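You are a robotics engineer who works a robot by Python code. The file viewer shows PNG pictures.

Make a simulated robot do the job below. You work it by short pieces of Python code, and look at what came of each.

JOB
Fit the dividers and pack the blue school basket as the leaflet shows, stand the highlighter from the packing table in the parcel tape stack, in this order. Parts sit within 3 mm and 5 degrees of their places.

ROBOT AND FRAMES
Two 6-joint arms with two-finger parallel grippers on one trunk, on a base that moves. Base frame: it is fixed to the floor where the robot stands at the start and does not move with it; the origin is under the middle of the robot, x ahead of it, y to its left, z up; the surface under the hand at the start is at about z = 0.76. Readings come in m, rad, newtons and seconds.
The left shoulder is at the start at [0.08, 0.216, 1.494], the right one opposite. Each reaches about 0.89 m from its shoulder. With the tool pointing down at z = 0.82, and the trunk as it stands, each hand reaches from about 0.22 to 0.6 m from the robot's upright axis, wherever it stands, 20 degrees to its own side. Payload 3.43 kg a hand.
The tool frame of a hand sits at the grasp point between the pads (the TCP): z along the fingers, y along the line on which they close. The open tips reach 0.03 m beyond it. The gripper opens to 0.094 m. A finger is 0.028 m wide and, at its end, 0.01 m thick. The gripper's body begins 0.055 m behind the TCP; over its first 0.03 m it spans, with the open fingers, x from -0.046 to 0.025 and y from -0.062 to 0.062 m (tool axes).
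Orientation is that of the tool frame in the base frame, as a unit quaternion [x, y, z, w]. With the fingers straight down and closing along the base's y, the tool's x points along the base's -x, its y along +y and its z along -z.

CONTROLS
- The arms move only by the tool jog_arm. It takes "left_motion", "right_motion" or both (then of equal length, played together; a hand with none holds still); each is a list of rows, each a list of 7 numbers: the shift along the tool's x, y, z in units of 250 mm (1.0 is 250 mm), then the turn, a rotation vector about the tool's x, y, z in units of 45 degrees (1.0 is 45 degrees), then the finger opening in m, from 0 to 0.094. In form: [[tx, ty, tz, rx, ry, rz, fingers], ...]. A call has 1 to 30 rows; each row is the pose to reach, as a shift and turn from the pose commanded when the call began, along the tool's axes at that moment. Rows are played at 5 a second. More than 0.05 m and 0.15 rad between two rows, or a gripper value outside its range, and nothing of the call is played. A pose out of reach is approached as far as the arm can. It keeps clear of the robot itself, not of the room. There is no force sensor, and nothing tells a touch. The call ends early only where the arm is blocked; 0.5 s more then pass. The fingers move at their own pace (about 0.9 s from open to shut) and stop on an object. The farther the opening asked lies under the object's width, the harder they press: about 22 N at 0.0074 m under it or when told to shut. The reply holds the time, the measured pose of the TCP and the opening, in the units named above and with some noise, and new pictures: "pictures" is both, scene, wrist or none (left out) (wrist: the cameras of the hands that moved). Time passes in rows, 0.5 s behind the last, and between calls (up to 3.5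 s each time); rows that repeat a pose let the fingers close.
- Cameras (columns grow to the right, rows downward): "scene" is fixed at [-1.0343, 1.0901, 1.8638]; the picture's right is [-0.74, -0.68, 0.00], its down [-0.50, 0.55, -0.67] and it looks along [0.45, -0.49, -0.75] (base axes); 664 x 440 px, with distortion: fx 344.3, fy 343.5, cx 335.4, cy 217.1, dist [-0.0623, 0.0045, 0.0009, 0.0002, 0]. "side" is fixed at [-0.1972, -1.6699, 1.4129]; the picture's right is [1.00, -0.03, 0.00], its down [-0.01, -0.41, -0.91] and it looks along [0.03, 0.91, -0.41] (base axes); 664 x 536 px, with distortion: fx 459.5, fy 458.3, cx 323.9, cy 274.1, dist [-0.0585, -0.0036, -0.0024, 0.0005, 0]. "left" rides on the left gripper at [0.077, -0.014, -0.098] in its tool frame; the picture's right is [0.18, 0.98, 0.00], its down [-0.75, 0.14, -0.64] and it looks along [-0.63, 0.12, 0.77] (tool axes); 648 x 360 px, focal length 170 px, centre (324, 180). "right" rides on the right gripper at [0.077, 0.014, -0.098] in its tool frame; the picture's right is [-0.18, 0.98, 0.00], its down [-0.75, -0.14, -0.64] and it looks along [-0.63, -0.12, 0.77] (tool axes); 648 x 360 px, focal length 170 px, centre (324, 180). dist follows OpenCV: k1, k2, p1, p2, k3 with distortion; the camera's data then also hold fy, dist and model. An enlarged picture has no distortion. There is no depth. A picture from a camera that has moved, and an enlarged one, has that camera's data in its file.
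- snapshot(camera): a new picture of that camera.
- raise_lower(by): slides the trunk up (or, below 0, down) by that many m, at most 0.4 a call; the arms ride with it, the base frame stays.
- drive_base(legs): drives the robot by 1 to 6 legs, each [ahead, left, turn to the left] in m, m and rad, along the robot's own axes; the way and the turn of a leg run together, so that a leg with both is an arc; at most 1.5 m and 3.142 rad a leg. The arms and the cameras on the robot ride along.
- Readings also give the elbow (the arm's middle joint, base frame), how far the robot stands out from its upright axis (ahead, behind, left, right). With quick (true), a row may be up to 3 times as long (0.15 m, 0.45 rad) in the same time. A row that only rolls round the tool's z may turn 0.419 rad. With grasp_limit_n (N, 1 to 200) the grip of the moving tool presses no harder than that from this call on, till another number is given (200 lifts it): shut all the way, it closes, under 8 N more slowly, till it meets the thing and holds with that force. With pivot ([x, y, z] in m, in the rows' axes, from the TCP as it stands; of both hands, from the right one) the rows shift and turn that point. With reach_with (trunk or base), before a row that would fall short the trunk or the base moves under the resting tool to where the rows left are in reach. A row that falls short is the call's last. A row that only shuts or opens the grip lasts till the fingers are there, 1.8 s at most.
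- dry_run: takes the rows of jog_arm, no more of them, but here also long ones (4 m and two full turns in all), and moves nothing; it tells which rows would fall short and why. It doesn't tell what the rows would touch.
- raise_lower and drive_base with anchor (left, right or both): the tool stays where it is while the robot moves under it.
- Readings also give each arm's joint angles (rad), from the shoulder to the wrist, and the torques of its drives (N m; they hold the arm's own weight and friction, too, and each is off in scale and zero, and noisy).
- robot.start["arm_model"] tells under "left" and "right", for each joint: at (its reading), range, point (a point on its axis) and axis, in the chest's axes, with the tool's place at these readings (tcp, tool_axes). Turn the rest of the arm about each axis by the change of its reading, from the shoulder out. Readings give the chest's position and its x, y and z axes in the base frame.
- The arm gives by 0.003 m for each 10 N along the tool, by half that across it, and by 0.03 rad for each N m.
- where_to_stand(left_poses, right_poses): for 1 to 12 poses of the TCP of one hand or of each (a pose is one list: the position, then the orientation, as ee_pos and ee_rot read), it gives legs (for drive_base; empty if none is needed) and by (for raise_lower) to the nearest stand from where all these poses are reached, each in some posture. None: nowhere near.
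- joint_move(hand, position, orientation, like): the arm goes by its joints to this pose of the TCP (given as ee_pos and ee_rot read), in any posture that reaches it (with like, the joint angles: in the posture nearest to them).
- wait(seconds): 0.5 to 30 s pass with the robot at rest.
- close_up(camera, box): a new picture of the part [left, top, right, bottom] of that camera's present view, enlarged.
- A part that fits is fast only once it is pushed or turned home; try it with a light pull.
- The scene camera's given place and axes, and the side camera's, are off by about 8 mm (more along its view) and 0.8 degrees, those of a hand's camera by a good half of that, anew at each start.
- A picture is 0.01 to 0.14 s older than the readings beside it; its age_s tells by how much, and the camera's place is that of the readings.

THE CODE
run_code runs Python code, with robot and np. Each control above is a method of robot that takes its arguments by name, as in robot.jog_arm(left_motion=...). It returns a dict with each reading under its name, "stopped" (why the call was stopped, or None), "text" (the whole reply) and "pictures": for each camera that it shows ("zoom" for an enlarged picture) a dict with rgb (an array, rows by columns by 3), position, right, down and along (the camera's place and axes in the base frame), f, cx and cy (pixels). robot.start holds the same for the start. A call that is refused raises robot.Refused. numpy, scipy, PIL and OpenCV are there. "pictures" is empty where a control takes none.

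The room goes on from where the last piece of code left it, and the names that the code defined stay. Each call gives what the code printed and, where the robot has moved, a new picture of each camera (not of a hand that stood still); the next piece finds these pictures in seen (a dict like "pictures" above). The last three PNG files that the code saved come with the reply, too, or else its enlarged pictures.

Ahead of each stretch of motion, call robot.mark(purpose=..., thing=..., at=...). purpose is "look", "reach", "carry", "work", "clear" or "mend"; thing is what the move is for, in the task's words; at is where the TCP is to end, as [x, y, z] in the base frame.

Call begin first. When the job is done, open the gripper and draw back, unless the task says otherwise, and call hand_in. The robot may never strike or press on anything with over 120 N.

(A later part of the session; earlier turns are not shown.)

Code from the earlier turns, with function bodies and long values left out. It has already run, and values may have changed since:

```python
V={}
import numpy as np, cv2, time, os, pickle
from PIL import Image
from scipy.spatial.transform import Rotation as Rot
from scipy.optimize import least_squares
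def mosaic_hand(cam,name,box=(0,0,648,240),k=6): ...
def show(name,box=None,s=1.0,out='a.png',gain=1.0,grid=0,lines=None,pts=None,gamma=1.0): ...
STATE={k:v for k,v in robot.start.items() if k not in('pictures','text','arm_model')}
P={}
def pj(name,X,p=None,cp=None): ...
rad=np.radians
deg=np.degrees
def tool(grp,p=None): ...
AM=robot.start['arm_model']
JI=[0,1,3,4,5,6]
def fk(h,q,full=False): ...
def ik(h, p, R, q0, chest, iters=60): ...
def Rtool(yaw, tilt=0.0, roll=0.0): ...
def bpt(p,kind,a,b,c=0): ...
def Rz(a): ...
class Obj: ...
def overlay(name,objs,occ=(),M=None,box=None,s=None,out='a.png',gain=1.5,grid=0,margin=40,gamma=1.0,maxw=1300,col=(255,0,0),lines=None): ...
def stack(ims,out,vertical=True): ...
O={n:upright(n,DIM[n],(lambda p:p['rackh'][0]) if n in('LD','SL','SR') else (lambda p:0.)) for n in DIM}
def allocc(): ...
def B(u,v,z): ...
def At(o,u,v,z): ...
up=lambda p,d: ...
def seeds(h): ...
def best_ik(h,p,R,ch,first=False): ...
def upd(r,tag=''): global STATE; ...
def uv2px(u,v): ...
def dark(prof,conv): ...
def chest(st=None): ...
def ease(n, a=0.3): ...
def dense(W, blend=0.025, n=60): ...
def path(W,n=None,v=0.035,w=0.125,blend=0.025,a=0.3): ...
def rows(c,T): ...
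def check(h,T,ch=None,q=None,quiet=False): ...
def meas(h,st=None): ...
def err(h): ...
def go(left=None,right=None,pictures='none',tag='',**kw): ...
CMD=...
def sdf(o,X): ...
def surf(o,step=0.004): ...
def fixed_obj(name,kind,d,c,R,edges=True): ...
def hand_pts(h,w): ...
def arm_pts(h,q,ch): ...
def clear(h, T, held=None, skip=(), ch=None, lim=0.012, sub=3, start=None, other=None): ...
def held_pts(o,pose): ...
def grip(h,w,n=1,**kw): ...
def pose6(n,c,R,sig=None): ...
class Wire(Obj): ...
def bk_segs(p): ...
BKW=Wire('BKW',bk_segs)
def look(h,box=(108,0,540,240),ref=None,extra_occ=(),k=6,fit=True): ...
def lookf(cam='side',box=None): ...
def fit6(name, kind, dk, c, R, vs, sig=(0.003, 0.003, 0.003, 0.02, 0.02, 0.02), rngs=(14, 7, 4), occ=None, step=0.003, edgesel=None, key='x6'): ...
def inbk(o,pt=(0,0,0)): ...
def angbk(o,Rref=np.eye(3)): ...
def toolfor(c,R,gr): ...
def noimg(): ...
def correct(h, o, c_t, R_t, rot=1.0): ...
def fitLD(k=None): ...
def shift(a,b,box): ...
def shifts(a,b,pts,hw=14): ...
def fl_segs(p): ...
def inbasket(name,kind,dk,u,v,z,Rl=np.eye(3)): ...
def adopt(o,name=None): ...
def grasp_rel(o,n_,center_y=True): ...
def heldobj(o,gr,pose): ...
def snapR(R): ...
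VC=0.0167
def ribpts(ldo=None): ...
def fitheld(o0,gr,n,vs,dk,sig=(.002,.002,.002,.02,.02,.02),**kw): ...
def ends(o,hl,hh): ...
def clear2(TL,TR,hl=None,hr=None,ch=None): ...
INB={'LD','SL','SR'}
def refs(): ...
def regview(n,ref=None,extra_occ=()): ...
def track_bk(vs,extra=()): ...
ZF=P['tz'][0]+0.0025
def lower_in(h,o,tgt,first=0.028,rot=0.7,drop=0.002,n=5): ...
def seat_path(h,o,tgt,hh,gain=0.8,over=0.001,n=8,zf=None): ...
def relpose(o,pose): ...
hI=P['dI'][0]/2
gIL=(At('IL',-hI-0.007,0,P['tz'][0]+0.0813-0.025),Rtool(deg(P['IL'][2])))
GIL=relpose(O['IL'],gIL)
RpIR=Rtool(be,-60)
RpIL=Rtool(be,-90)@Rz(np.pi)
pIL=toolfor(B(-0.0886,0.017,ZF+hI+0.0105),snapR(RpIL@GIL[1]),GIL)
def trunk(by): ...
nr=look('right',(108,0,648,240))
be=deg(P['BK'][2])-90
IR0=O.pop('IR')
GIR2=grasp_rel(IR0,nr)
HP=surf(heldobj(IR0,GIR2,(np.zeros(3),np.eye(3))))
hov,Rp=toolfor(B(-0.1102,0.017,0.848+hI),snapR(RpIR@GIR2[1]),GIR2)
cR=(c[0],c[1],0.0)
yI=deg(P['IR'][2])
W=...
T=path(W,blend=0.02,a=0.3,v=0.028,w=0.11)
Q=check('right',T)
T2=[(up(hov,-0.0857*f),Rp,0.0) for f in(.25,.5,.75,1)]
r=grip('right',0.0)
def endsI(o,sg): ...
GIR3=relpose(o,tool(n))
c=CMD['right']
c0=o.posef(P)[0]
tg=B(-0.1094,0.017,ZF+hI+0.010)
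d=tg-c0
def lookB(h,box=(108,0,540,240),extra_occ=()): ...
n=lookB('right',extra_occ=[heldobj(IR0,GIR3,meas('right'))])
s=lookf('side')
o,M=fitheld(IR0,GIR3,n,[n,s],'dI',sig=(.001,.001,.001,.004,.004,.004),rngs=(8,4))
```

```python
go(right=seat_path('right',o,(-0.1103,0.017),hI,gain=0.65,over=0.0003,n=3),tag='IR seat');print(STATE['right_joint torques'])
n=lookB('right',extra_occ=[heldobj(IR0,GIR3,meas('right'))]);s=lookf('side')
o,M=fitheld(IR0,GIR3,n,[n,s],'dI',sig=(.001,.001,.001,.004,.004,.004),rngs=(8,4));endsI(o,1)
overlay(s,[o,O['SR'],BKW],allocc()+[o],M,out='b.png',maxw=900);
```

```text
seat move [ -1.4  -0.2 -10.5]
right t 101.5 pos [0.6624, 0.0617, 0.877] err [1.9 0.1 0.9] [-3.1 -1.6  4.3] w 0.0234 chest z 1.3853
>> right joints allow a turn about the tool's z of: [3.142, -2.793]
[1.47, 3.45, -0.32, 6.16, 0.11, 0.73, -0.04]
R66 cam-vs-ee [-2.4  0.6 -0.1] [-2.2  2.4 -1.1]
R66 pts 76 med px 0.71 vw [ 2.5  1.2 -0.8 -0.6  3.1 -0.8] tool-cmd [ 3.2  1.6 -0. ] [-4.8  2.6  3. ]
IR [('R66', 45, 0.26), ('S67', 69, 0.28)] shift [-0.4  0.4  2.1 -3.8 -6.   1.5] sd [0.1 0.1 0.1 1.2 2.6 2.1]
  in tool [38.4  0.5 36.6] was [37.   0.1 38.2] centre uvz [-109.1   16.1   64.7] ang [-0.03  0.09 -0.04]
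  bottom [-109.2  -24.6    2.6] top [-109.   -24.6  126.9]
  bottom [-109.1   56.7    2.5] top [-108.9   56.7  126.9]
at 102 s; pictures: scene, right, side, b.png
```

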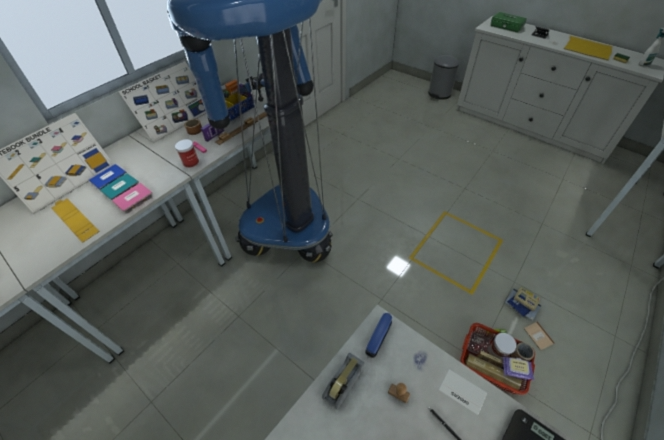

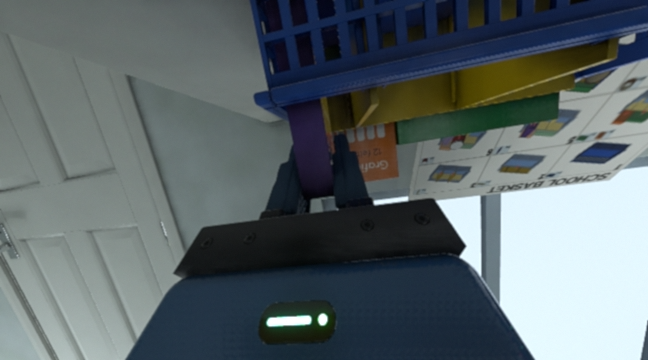

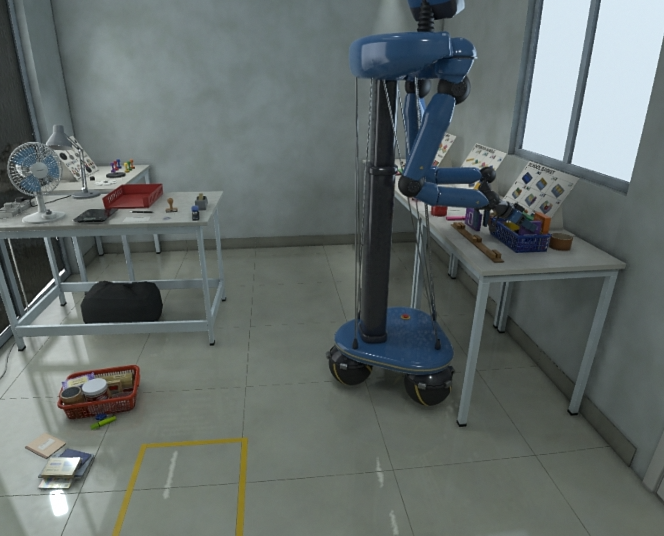

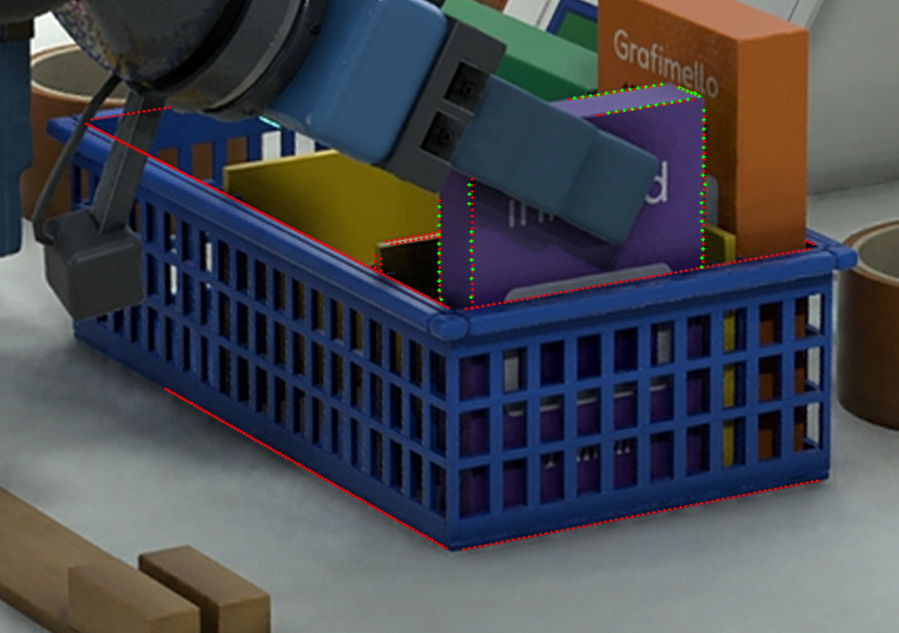

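```python
feat=[bpt(P,'gn',0,b,c) for b in(-1,1) for c in(0,1)]+[bpt(P,'it',-1,1)]
a=overlay(n,[o,O['SR'],O['PB'],O['NB'],BKW],allocc()+[o],V[n]['M'],box=(800,450,1800,1100),out=None,gain=2,grid=50,maxw=1400)
b=show(n,(900,500,1650,720),s=1.85,out=None,gain=2.4,gamma=.8,grid=50,pts=pj(n,np.array(feat)))
stack([a,b],'a.png');print(pj(n,np.array(feat)))
print(pj('R64',np.array(feat)));show('R64',(850,300,1600,560),s=1.85,out='b.png',gain=2.4,gamma=.8,grid=50,pts=pj('R64',np.array(feat)));
```

```text
[[1527.2681  523.5695]
 [1520.9233  540.7734]
 [1665.6264  495.0125]
 [1652.6015  513.8377]
 [ 998.1226  632.7842]]
[[1521.4205  390.0624]
 [1515.265   413.7972]
 [1661.946   358.8391]
 [1648.9064  384.4508]
 [ 984.7708  509.3004]]
at 102 s; pictures: a.png, b.png
```

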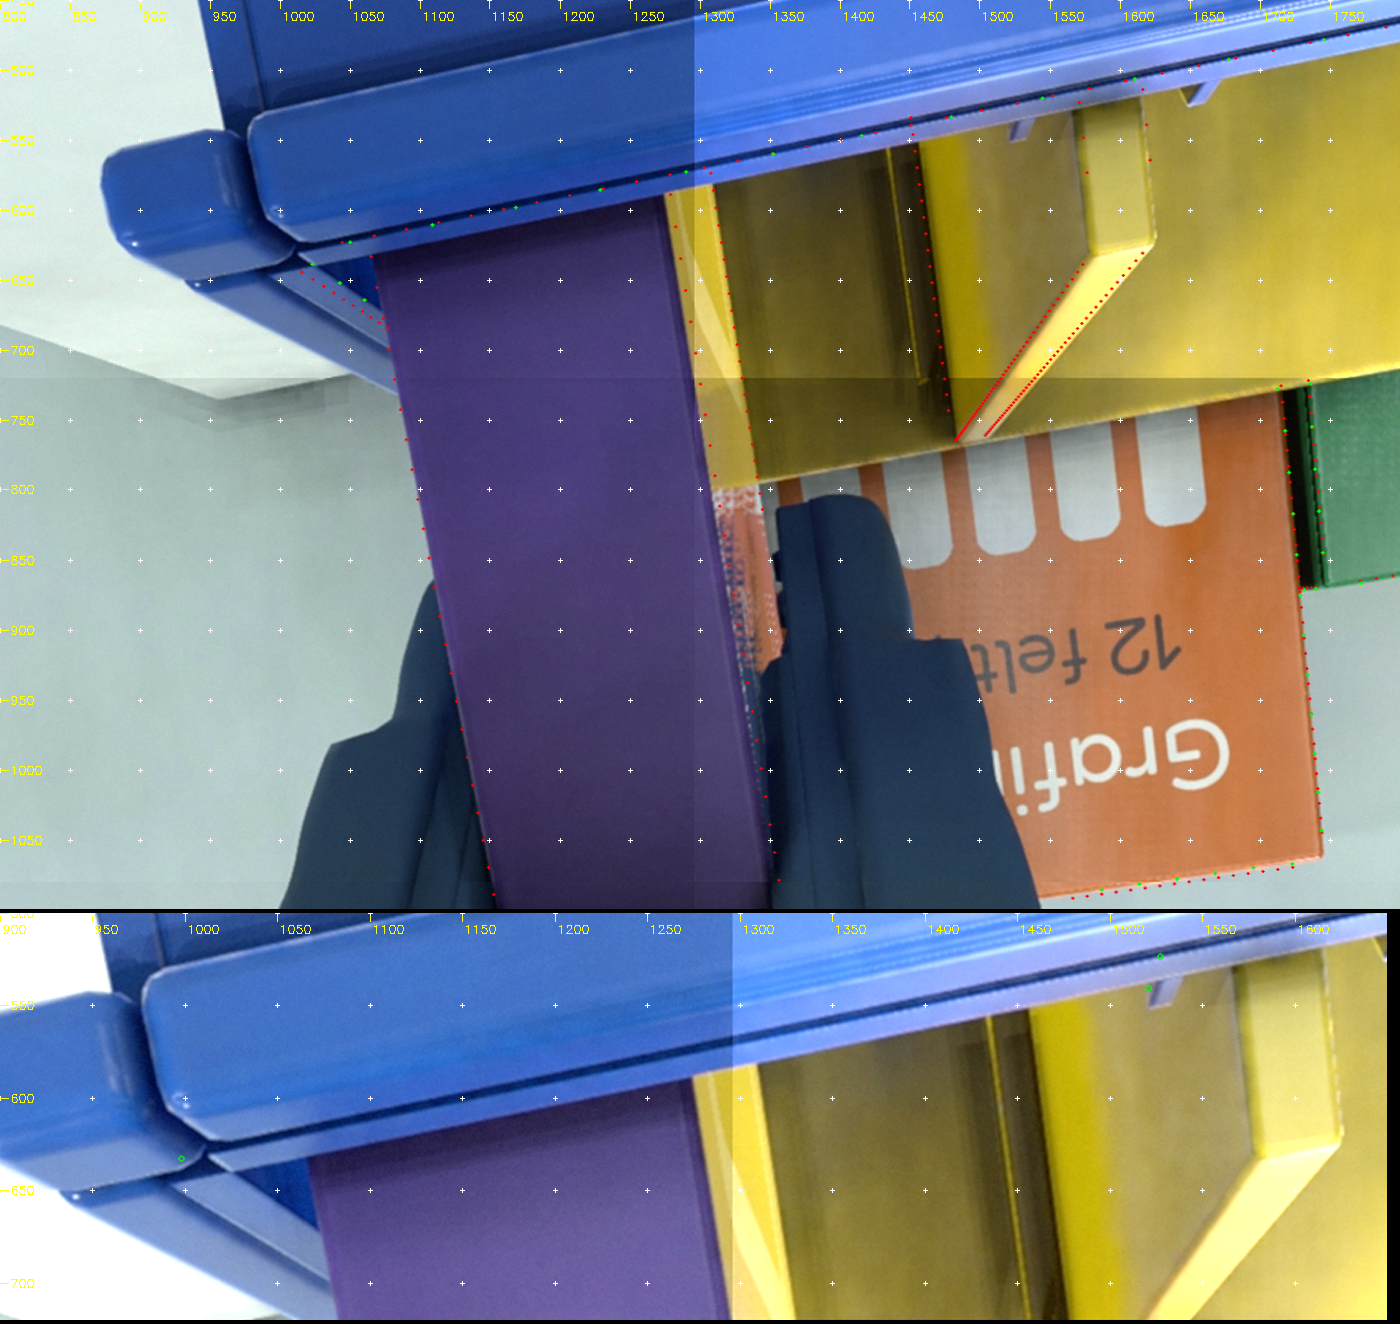

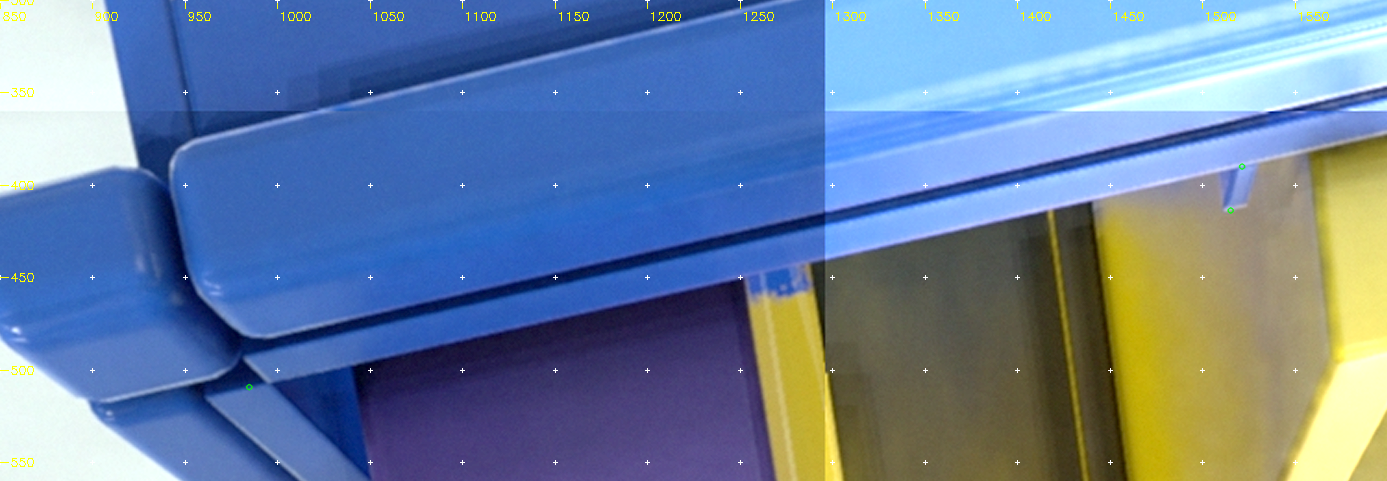

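```python
import inspect
np.set_printoptions(precision=4,suppress=True,linewidth=160)
for k in ['BK','dBK','dI','dT','dJ','dJL','dH','IL','TL','TR','JR','HL','tz']: print(k,P[k])
print(list(O),INB)
for h in CMD: print(h,CMD[h][0],CMD[h][2],'\n',CMD[h][1], STATE[h+'_joint angles'])
print('be',be,'ZF',ZF,'hI',hI,'VC',VC)
print('gIL',gIL,'GIL',GIL,'pIL',pIL,'\nRpIL',RpIL)
print('GIR3',GIR3)
print('o',o.name,o.posef(P),inbk(o))
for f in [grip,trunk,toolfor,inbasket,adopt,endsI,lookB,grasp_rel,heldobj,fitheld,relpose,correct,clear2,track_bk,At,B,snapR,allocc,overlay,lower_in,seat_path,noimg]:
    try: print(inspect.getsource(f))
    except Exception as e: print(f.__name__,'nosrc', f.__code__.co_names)
```

```text
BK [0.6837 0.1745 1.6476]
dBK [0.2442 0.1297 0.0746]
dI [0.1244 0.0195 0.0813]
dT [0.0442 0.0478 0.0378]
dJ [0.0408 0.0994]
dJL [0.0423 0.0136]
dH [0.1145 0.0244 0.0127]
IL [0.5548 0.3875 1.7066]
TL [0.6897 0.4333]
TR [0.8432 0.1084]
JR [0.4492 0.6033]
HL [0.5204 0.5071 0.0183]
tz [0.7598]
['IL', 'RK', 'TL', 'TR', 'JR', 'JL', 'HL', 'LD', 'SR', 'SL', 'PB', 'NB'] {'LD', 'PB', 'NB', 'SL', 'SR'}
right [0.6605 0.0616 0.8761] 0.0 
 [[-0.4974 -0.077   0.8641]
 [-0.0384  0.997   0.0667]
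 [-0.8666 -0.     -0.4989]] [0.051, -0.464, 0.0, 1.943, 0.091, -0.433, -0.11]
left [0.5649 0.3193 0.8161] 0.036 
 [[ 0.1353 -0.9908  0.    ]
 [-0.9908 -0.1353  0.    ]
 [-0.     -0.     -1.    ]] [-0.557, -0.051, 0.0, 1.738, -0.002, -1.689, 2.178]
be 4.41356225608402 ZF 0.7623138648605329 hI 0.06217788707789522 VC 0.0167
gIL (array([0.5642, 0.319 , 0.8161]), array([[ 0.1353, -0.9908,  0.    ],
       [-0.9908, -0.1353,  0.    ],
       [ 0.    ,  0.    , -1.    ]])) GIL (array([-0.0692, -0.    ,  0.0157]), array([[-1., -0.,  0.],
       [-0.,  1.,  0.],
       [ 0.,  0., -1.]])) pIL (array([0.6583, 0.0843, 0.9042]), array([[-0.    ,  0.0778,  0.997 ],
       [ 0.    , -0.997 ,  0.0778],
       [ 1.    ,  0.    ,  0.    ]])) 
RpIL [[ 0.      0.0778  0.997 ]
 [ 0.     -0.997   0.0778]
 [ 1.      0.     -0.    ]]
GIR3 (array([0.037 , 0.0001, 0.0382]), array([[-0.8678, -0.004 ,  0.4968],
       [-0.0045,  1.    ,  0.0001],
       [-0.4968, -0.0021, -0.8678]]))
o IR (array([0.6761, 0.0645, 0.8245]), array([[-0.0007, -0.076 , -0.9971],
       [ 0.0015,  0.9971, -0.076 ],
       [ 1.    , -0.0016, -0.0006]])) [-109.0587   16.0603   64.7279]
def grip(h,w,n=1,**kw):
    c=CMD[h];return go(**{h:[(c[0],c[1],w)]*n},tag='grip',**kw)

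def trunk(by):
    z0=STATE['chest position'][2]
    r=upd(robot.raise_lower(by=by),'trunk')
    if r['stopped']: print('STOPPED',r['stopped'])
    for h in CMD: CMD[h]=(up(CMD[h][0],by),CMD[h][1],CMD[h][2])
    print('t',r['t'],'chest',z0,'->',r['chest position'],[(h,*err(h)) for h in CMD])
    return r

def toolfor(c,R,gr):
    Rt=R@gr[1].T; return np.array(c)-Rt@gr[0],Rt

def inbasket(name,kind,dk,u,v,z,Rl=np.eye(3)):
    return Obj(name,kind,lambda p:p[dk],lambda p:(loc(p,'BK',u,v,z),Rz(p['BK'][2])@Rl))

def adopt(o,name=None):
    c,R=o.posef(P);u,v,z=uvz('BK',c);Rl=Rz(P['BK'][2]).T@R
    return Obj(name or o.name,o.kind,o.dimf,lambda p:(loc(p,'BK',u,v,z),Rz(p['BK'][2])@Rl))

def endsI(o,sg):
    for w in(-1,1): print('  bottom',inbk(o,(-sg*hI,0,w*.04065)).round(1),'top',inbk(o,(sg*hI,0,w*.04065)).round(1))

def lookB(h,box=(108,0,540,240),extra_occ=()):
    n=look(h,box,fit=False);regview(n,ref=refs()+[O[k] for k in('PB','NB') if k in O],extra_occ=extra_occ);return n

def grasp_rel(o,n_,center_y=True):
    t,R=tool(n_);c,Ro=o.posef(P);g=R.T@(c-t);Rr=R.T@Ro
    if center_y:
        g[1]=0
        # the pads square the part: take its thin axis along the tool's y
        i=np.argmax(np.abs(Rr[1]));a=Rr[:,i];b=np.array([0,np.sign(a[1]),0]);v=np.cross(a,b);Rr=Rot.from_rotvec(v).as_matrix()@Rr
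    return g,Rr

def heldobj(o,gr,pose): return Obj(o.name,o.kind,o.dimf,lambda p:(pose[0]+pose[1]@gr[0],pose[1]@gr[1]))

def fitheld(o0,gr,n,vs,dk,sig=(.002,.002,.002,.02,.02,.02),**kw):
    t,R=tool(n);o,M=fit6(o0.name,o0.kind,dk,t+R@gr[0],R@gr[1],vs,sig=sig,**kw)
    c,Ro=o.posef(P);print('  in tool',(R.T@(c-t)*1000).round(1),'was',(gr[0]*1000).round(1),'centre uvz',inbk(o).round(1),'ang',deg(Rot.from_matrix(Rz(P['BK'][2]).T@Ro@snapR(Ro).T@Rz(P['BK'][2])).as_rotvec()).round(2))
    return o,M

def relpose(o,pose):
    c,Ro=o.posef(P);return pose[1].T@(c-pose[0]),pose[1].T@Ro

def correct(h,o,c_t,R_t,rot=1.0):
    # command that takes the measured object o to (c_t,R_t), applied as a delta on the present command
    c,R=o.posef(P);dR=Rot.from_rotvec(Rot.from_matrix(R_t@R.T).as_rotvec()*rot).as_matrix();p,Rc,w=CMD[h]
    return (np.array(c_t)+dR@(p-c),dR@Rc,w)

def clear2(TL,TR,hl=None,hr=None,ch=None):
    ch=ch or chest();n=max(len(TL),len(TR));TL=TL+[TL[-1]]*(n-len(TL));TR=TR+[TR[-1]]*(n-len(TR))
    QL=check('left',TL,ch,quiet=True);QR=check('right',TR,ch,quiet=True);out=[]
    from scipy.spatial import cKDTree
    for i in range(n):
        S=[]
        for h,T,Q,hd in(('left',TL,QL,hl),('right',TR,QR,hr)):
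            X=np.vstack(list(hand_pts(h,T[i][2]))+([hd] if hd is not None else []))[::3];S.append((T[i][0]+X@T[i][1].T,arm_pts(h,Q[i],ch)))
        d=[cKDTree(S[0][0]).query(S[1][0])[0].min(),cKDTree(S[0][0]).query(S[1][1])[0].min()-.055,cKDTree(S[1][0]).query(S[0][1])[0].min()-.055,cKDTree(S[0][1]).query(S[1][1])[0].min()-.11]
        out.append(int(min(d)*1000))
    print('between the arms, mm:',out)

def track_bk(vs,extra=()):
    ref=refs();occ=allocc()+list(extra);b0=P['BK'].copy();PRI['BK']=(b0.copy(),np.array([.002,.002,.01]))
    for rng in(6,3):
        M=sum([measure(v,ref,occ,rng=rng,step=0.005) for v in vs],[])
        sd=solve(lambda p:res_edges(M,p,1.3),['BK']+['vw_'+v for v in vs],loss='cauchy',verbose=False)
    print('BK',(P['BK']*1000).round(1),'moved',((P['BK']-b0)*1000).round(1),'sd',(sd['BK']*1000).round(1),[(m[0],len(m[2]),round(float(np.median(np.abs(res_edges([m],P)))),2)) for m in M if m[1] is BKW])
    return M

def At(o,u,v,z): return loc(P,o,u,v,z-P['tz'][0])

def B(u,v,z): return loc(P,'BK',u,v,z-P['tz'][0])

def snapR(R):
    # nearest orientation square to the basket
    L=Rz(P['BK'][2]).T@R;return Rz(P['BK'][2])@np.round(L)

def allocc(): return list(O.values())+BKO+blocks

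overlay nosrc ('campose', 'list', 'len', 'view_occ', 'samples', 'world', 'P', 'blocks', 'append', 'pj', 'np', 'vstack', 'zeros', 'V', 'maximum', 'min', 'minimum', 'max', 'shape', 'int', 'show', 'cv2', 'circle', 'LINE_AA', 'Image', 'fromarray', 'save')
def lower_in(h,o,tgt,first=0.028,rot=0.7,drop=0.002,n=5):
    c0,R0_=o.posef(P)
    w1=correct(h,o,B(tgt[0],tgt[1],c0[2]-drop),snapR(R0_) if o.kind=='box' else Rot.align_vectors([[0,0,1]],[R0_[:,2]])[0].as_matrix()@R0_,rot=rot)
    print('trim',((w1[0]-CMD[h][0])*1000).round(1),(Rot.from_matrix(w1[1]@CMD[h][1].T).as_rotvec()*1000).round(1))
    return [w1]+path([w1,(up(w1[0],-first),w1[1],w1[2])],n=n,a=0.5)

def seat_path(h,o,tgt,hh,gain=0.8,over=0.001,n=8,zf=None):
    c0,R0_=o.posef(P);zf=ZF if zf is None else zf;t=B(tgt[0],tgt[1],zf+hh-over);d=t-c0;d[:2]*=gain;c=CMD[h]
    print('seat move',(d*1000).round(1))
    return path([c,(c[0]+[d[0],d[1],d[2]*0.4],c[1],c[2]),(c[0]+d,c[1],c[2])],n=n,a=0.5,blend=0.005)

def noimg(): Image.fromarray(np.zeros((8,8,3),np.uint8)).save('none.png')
at 102 s; pictures: none, as the robot has not moved
```

```python
n1=lookf('side',(440,150,600,280)); n2=lookf('scene',(150,50,300,170))
a=show(n1,out='a.png',s=1.0,gain=1.3); b=show(n2,out='b.png',s=1.0,gain=1.3)
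mosaic_hand('left','tmpL',(0,0,648,360),2); mosaic_hand('right','tmpR',(0,0,648,360),2)
Image.fromarray(np.vstack([V['tmpL']['rgb'],V['tmpR']['rgb']])).save('c.png')
```

```text
at 102 s; pictures: a.png, b.png, c.png
```

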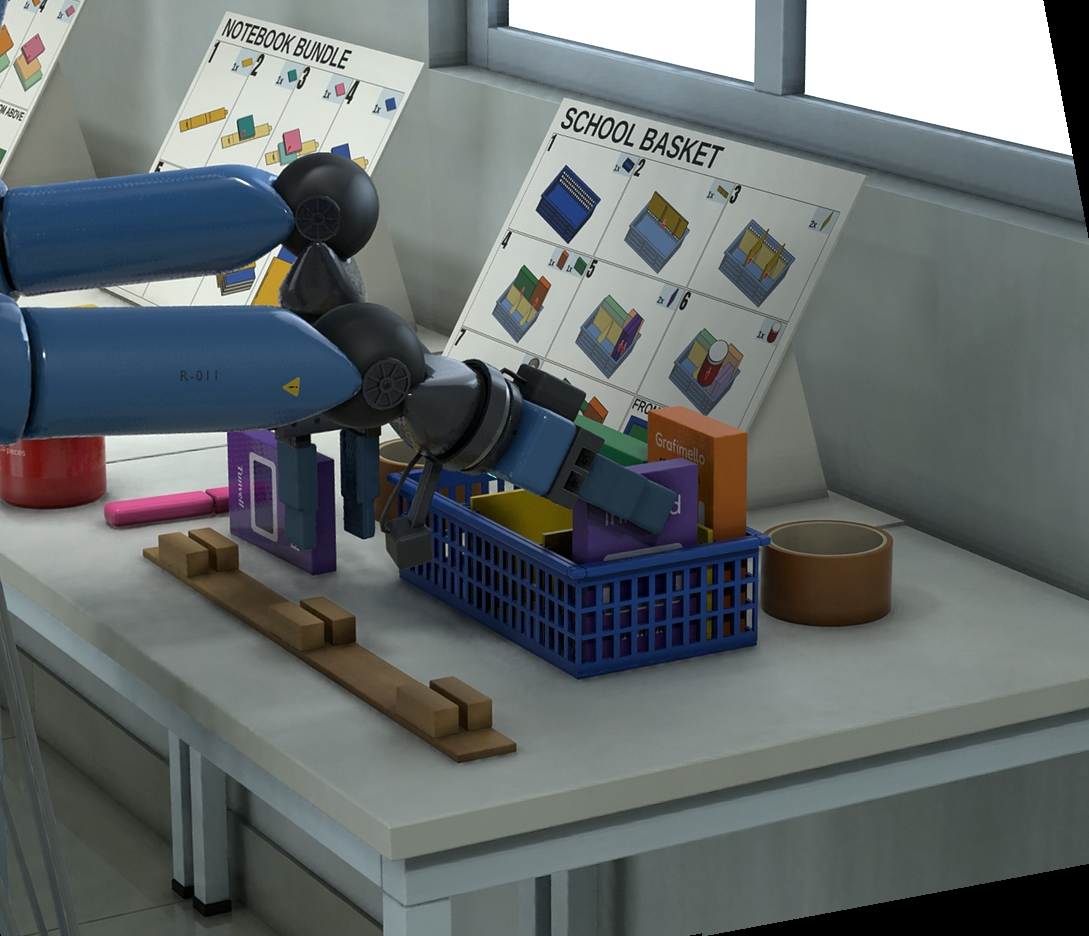

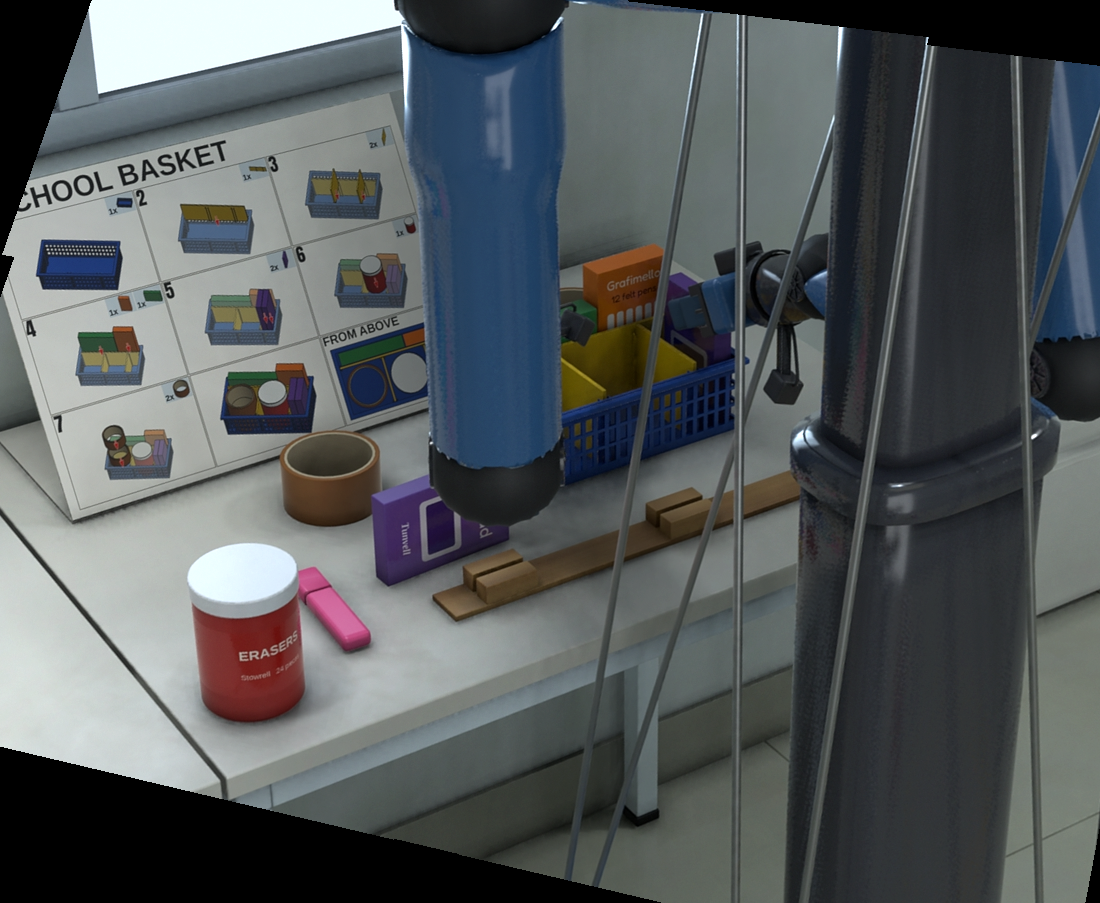

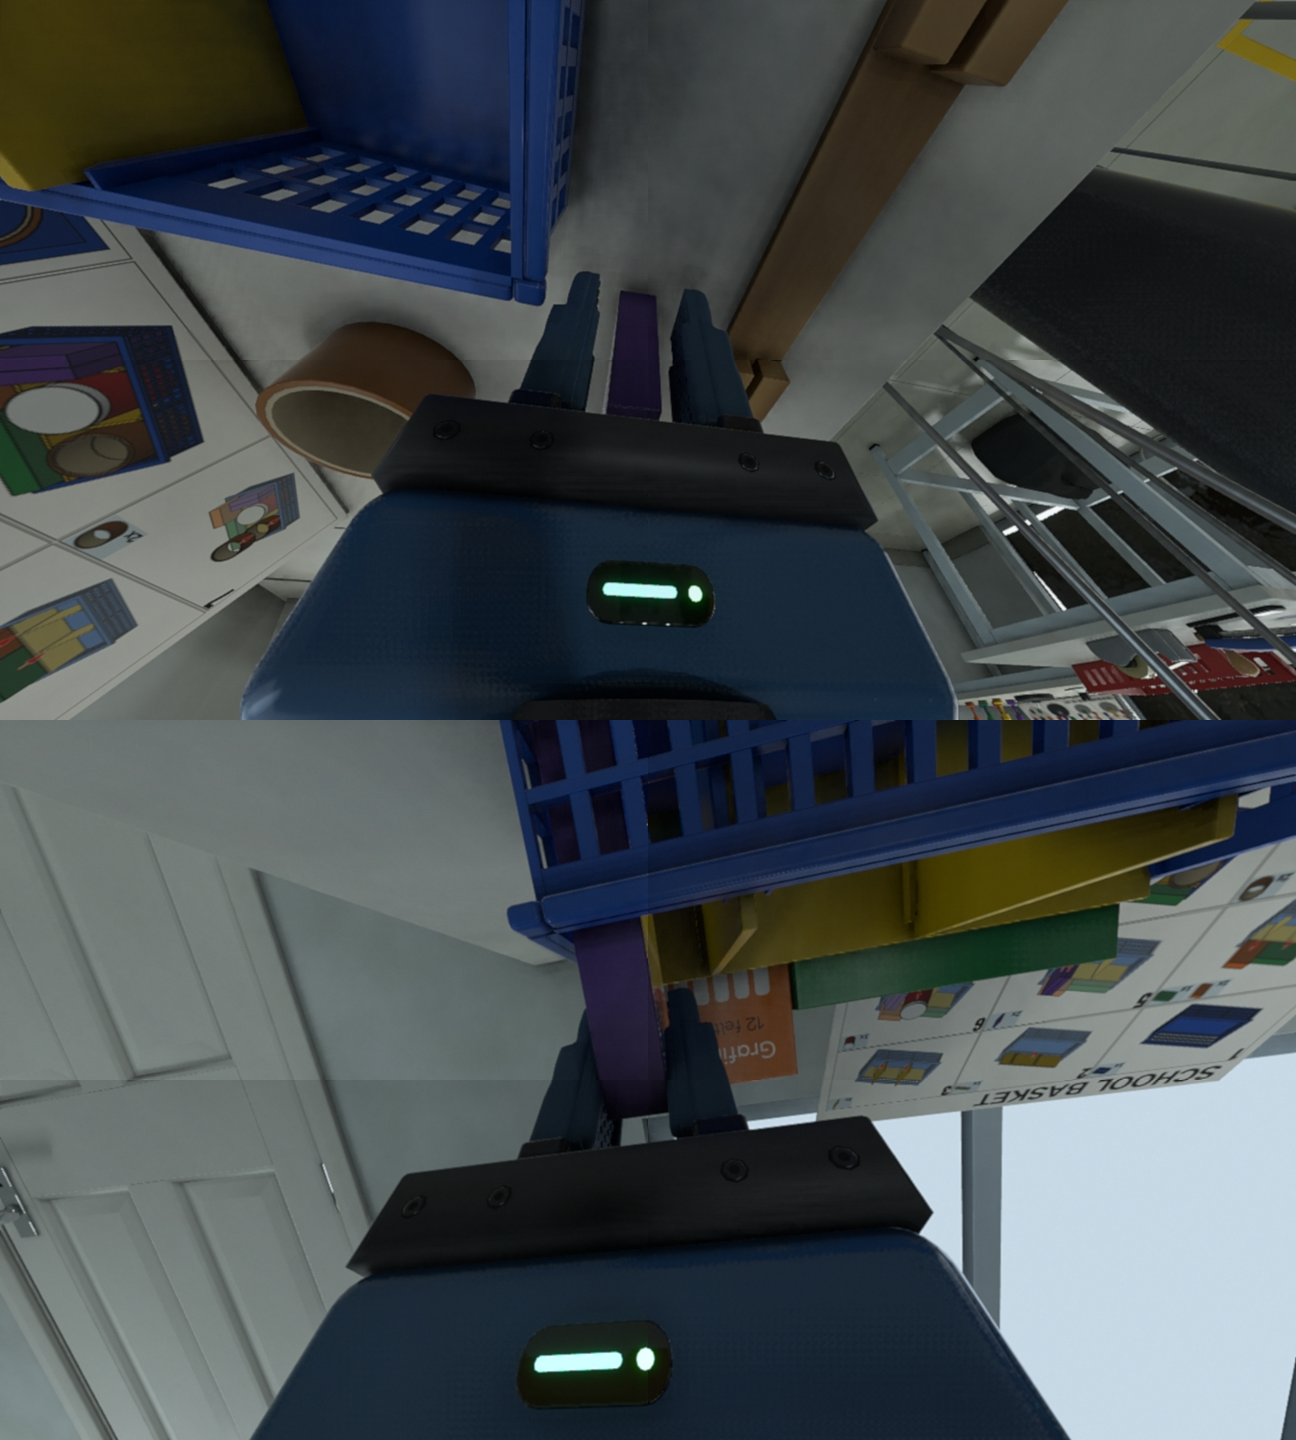

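```python
c,Ro=o.posef(P)
Rl=Rz(P['BK'][2]).T@snapR(Ro)
O['IR']=inbasket('IR','box','dI',-0.1102,0.016,0.0025+hI,Rl);INB.add('IR')
print(np.array(AM['left']['range']).round(2).tolist())
c=CMD['right'];Rr=c[1]
w0=(c[0],Rr,0.038)
w1=(c[0]-0.06*Rr[:,2]+[0,0,0.022],Rr,0.038)
w2=(np.array([0.66,-0.10,0.935]),Rtool(40,-30),0.038)
TRr=path([w0,w1,w2],blend=0.03)
clear('right',TRr,start=w0)
# left: trim
c=CMD['left'];Rl_=c[1]
gl=(c[0]+Rl_@np.array([-0.0015,0.0012,0]),Rl_,0.036)
print(gl[0])
oIL=O['IL'];hd=held_pts(oIL,gl)
hov=(up(pIL[0],0.082),RpIL,0.0)
def Wturn(g,hov,y0=97.8,y1=184.46):
    W=[(g[0],g[1],0.0),(up(g[0],0.035),g[1],0.0)]
    p0=up(g[0],0.035)
    for s in np.linspace(0,1,9)[1:]:
        z=p0[2]+(hov[0][2]+0.008-p0[2])*min(1,np.sin(min(1,s/0.62)*np.pi/2))-0.008*max(0,(s-0.75)/0.25)
        f=s**1.6
        p=p0+(hov[0]-p0)*f;p[2]=z
        p[0]-=0.03*np.sin(np.pi*s)
        W.append((p,Rtool(y0+(y1-y0)*s,90*s),0.0))
    return W
WL=Wturn(gl,hov);print(np.abs(WL[-1][1]-RpIL).max())
TLl=path(WL,v=0.028,w=0.10)
clear('left',TLl,held=hd,skip=('IL',),start=gl,other=w2,lim=0.02)
print(np.array([deg(q[JI]) for q in check('left',TLl,quiet=True)]).round(0)[::2])
clear2(TLl,[w2],hl=hd)
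```

```text
[[-1.87, 1.87], [-1.15, 2.16], [0.0, 0.0], [0.03, 2.57], [-2.86, 2.86], [-2.01, 2.01], [-3.0, 3.0]]
right 9 rows; joint margin 0.21 ik err 0.0000 max step 0.43 end [  41    1  112   30 -103  -67]
   {('finger', 'SR'): (11.1, 0.3), ('finger', 'IR'): (2.2, 2.3)}
[0.5635 0.3206 0.8161]
2.4009096764768256e-05
left 25 rows; joint margin -1.79 ik err 0.0000 max step 0.20 end [-70  15  71 -92 -69 274]
   {('finger', 'rl'): (19.3, 0.3), ('held', 'table'): (3.0, 0.3), ('held', 'SL'): (18.2, 18.0), ('held', 'rl'): (17.4, 18.7), ('held', 'wl'): (17.4, 18.7), ('held', 'SR'): (10.7, 21.7), ('arm', 'otherarm'): (15.6, 25.0), ('body', 'otherarm'): (28.6, 25.0), ('held', 'IR'): (3.1, 25.0), ('held', 'LD'): (16.1, 25.0), ('held', 'PB'): (13.8, 25.0)}
[[ -31.   -3.  102.    0.  -98.  124.]
 [ -31.   -4.  108.    2. -102.  126.]
 [ -29.   -6.  116.    7. -103.  133.]
 [ -28.   -9.  123.   12.  -99.  142.]
 [ -29.  -12.  129.   14.  -92.  152.]
 [ -34.  -15.  132.   10.  -82.  164.]
 [ -42.  -17.  132.    1.  -70.  178.]
 [ -51.  -16.  128.  -15.  -60.  197.]
 [ -59.  -12.  120.  -37.  -55.  219.]
 [ -65.   -6.  108.  -58.  -56.  240.]
 [ -68.    3.   94.  -76.  -61.  257.]
 [ -69.   10.   80.  -86.  -66.  268.]
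 [ -70.   15.   71.  -92.  -69.  274.]]
between the arms, mm: [253, 251, 250, 254, 258, 261, 260, 253, 246, 239, 231, 223, 213, 198, 182, 162, 138, 114, 88, 65, 46, 32, 23, 18, 15]
at 102 s; pictures: none, as the robot has not moved
```

```python
ch=chest();qL=np.array(STATE['left_joint angles'])
p_,R_=fk('left',qL);pm,Rm=meas('left');print('fk vs meas',((Rz(ch[3])@p_+ch[:3]-pm)*1000).round(1),deg(Rot.from_matrix(Rz(ch[3])@R_@Rm.T).as_rotvec()).round(2))
qh=rad(np.array([-70,15,0,71,88,69,94.]));qh,e,m=ik('left',hov[0],hov[1],qh,ch);print(deg(qh).round(0),e,m)
qf,e,m=ik('left',pIL[0],RpIL,qh,ch);print(deg(qf).round(0),e,m)
def armw(h,q):
    p,R,pts,axs=fk(h,q,True);return pts@Rz(ch[3]).T+ch[:3]
print(armw('left',qh).round(3));print(armw('left',qf).round(3));print('right now',armw('right',np.array(STATE['right_joint angles'])).round(3))
AL=np.vstack([arm_pts('left',q,ch) for q in(qh,qf)]);HLp=np.vstack([t[0]+np.vstack(hand_pts('left',0.04))[::7]@t[1].T for t in(hov,pIL)])
for x in(0.55,0.62,0.70,0.78,0.85):
    row=[]
    for y in(-0.05,-0.12,-0.2,-0.28,-0.36):
        q,e,m=ik('right',np.array([x,y,0.93]),Rtool(20,-30),rad(np.array([-20,0,0,110,0,-80,-30.])),ch)
        A=arm_pts('right',q,ch);d=min(np.linalg.norm(A[:,None]-AL[None],axis=2).min()-0.11,np.linalg.norm(A[:,None]-HLp[None],axis=2).min()-0.055)
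        row.append('%4d/%.2f'%(d*1000,m))
    print(x,row)
```

```text
fk vs meas [-0.2 -1.4  0.9] [ 0.17 -0.13 -0.04]
[-70.  15.   0.  71.  88.  69.  94.] 5.118364092600201e-09 0.6538564985608062
[-70.  21.   0.  46.  82.  71. 114.] 1.5308508964792898e-05 0.6538024725331675
[[0.264 0.471 1.487]
 [0.264 0.471 1.386]
 [0.32  0.353 1.045]
 [0.362 0.263 1.001]
 [0.454 0.068 0.986]
 [0.524 0.074 0.986]]
[[0.264 0.471 1.487]
 [0.264 0.471 1.386]
 [0.335 0.32  1.061]
 [0.369 0.248 0.988]
 [0.454 0.068 0.904]
 [0.524 0.074 0.904]]
right now [[0.3   0.041 1.487]
 [0.3   0.041 1.385]
 [0.171 0.037 1.045]
 [0.269 0.04  0.999]
 [0.484 0.047 0.979]
 [0.544 0.052 0.944]]
0.55 ['  43/0.24', '  45/0.26', '  43/0.18', '  53/0.15', '  97/0.18']
0.62 ['  19/0.37', '  27/0.33', '  34/0.27', '  51/0.25', ' 101/0.28']
0.7 ['  -3/0.45', '   9/0.40', '  22/0.36', '  58/0.36', ' 118/0.41']
0.78 [' -17/0.51', '   0/0.48', '  30/0.47', '  83/0.50', ' 156/0.58']
0.85 [' -11/0.59', '  17/0.58', '  63/0.59', ' 126/0.66', ' 237/-0.07']
at 102 s; pictures: none, as the robot has not moved
```

```python
def fkw(h,q,ch):
    p,R=fk(h,q);Rc=Rz(ch[3]);return Rc@p+ch[:3],Rc@R
def turn_W(g,hov,q0,qh,N=60,k=2.75):
    ch=chest();p0=up(g[0],0.035);q,_,_=ik('left',p0,g[1],q0,ch);qa=q.copy();W=[(g[0],g[1],0.0),(p0,g[1],0.0)];Q=[q0,q.copy()]
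    for s in np.linspace(0,1,N+1)[1:]:
        z=p0[2]+(hov[0][2]+0.012-p0[2])*np.sin(min(1,s/0.55)*np.pi/2)-0.012*max(0,(s-0.7)/0.3)**2
        p=p0+(hov[0]-p0)*np.array([s**2.2,s**1.2,0]);p[2]=z;p[0]-=0.012*np.sin(np.pi*s)
        q4=qa[4]+(qh[4]-qa[4])*(1-(1-s)**k);q5=qa[5]+(qh[5]-qa[5])*s
        def f(x):
            qq=np.array([x[0],x[1],0,x[2],q4,q5,x[3]]);pp,RR=fkw('left',qq,ch);return np.r_[pp-p,0.2*RR[2,1],0.002*(x[3]-q[6])]
        x=least_squares(f,q[[0,1,3,6]]).x;q=np.array([x[0],x[1],0,x[2],q4,q5,x[3]]);pp,RR=fkw('left',q,ch);W.append((pp,RR,0.0));Q.append(q.copy())
    W[-1]=hov
    return W,np.array(Q)
WL,QL=turn_W(gl,hov,qL,qh)
print(deg(QL[::4][:,JI]).round(0))
w2=(np.array([0.56,-0.15,0.93]),Rtool(20,-30),0.038)
TLl=path(WL,v=0.026,w=0.105,blend=0.015,a=0.22)
clear('left',TLl,held=hd,skip=('IL',),start=gl,other=w2,lim=0.02)
print(np.array([deg(q[JI]) for q in check('left',TLl,quiet=True)]).round(0))
clear2(TLl,[w2],hl=hd)
r=robot.dry_run(left_motion=rows(CMD['left'],TLl[:30]));print(r['text'])
```

```text
[[-32.  -3. 100.  -0. -97. 125.]
 [-25.  -9. 114.  12. -94. 135.]
 [-19. -15. 120.  26. -83. 131.]
 [-16. -20. 122.  38. -71. 126.]
 [-16. -24. 122.  48. -60. 122.]
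 [-19. -26. 121.  57. -48. 117.]
 [-24. -26. 120.  65. -37. 112.]
 [-31. -26. 118.  71. -25. 108.]
 [-38. -25. 115.  76. -14. 103.]
 [-44. -22. 112.  81.  -2.  99.]
 [-51. -19. 109.  84.   9.  96.]
 [-56. -15. 106.  86.  21.  94.]
 [-61. -10. 101.  87.  32.  92.]
 [-65.  -4.  95.  88.  43.  91.]
 [-68.   3.  86.  88.  55.  91.]
 [-69.  13.  75.  88.  66.  93.]]
left 27 rows; joint margin 0.23 ik err 0.0000 max step 0.26 end [-70  15  71  88  69  94]
   {('finger', 'rl'): (19.3, 2.0), ('held', 'table'): (3.0, 0.3), ('held', 'blk'): (12.8, 8.0), ('held', 'RK'): (19.8, 7.0), ('held', 'rl'): (19.1, 16.0), ('held', 'IR'): (3.1, 27.0), ('held', 'SR'): (14.3, 27.0), ('held', 'PB'): (13.8, 27.0), ('arm', 'otherarm'): (43.2, 27.0), ('held', 'LD'): (16.1, 27.0)}
[[ -31.   -3.  102.    0.  -98.  124.]
 [ -31.   -3.  104.    0. -101.  125.]
 [ -31.   -4.  107.    1. -102.  128.]
 [ -30.   -5.  108.    3. -101.  132.]
 [ -28.   -6.  111.    6.  -98.  135.]
 [ -26.   -9.  114.   11.  -95.  135.]
 [ -23.  -11.  117.   16.  -91.  133.]
 [ -21.  -13.  119.   21.  -86.  132.]
 [ -19.  -16.  120.   27.  -82.  130.]
 [ -17.  -18.  121.   32.  -77.  129.]
 [ -16.  -20.  122.   37.  -71.  127.]
 [ -16.  -22.  122.   43.  -66.  124.]
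 [ -16.  -24.  122.   49.  -59.  122.]
 [ -18.  -25.  121.   54.  -52.  119.]
 [ -21.  -26.  121.   60.  -44.  115.]
 [ -26.  -26.  119.   66.  -34.  111.]
 [ -33.  -26.  117.   72.  -21.  107.]
 [ -42.  -23.  113.   77.   -6.  103.]
 [ -50.  -19.  110.   85.    8.   95.]
 [ -57.  -15.  105.   86.   21.   94.]
 [ -61.  -10.  101.   87.   32.   92.]
 [ -65.   -5.   96.   88.   42.   91.]
 [ -67.    1.   90.   88.   51.   91.]
 [ -68.    6.   84.   88.   58.   91.]
 [ -69.   10.   78.   88.   63.   92.]
 [ -69.   13.   74.   88.   67.   93.]
 [ -70.   15.   71.   88.   69.   94.]]
between the arms, mm: [244, 244, 247, 250, 256, 263, 270, 274, 271, 267, 263, 258, 251, 244, 236, 227, 216, 194, 169, 137, 108, 84, 67, 56, 49, 46, 43]
left hand would fall short: row 19, 20, 21, 22, 23, 24, 25, 26, 27 (row 19: the arm can't take that pose from this posture; short by 0.019 m and 0.087 rad; no clear posture reaches the last pose from here; it does with the base -0.071 m ahead and -0.071 to the left; with reach_with the robot looks for a place from which the rows are in reach)
at 102 s; pictures: scene, side
```

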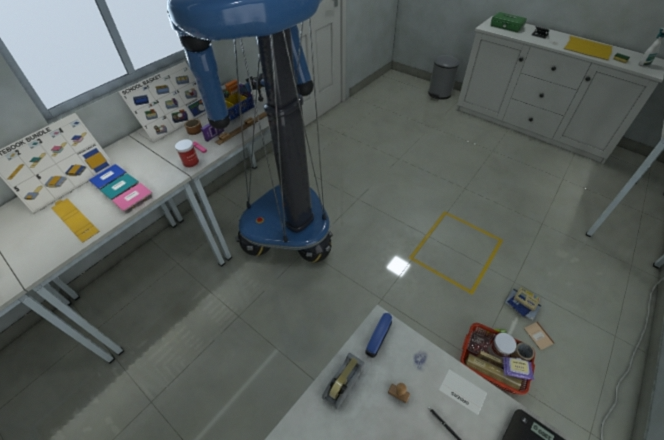

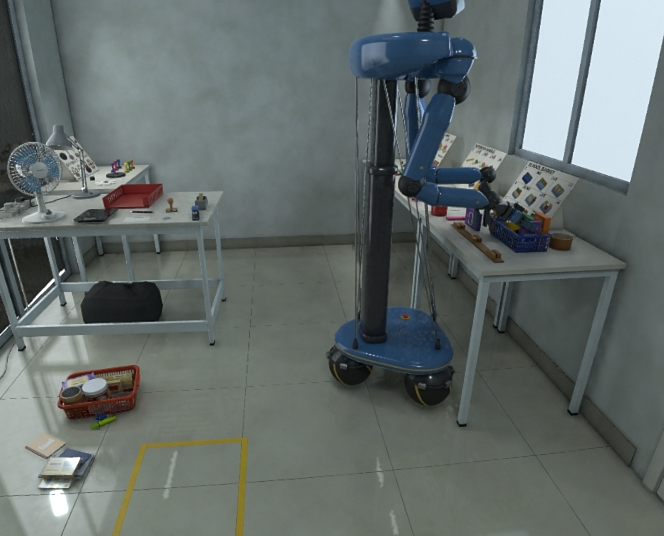

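```python
TRr=path([w0,w1,w2],blend=0.03,v=0.032)
clear('right',TRr,start=w0)
robot.mark(purpose='clear',thing='first ink pad',at=[float(x) for x in w2[0]])
grip('right',0.038)
assert STATE['right_width']>0.034
go(right=TRr,tag='IR clear')
r=robot.dry_run(left_motion=rows(CMD['left'],TLl[:30]));print(r['text'])
n1=lookf('side',(470,175,575,268));show(n1,out='a.png',gain=1.3)
```

```text
right 10 rows; joint margin 0.24 ik err 0.0000 max step 0.37 end [  59  -10  123   29 -101  -65]
   {('finger', 'SR'): (10.6, 0.3), ('finger', 'IR'): (3.6, 2.7)}
right t 102.3 pos [0.6613, 0.0626, 0.8744] err [ 0.8  1.  -1.7] [-4.   2.8  1.6] w 0.0385 chest z 1.3852
>> right joints allow a turn about the tool's z of: [3.142, -2.793]
right t 103.6 pos [0.6072, 0.0361, 0.9249] err [ 47.2 186.1  -5.1] [ 100.8 -455.2 -230.8] w 0.0385 chest z 1.3862
>> right hand out of reach, approached as far as the arm can: row 4 (row 4: the arm would meet the robot's body; short by 0.02 m and 0.052 rad)
>> right joints allow a turn about the tool's z of: [3.491, -2.443]
left hand would fall short: row 19, 20, 21, 22, 23, 24, 25, 26, 27 (row 19: the arm can't take that pose from this posture; short by 0.019 m and 0.087 rad; no clear posture reaches the last pose from here; it does with the base -0.071 m ahead and -0.071 to the left; with reach_with the robot looks for a place from which the rows are in reach)
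at 104 s; pictures: scene, right, side, a.png
```

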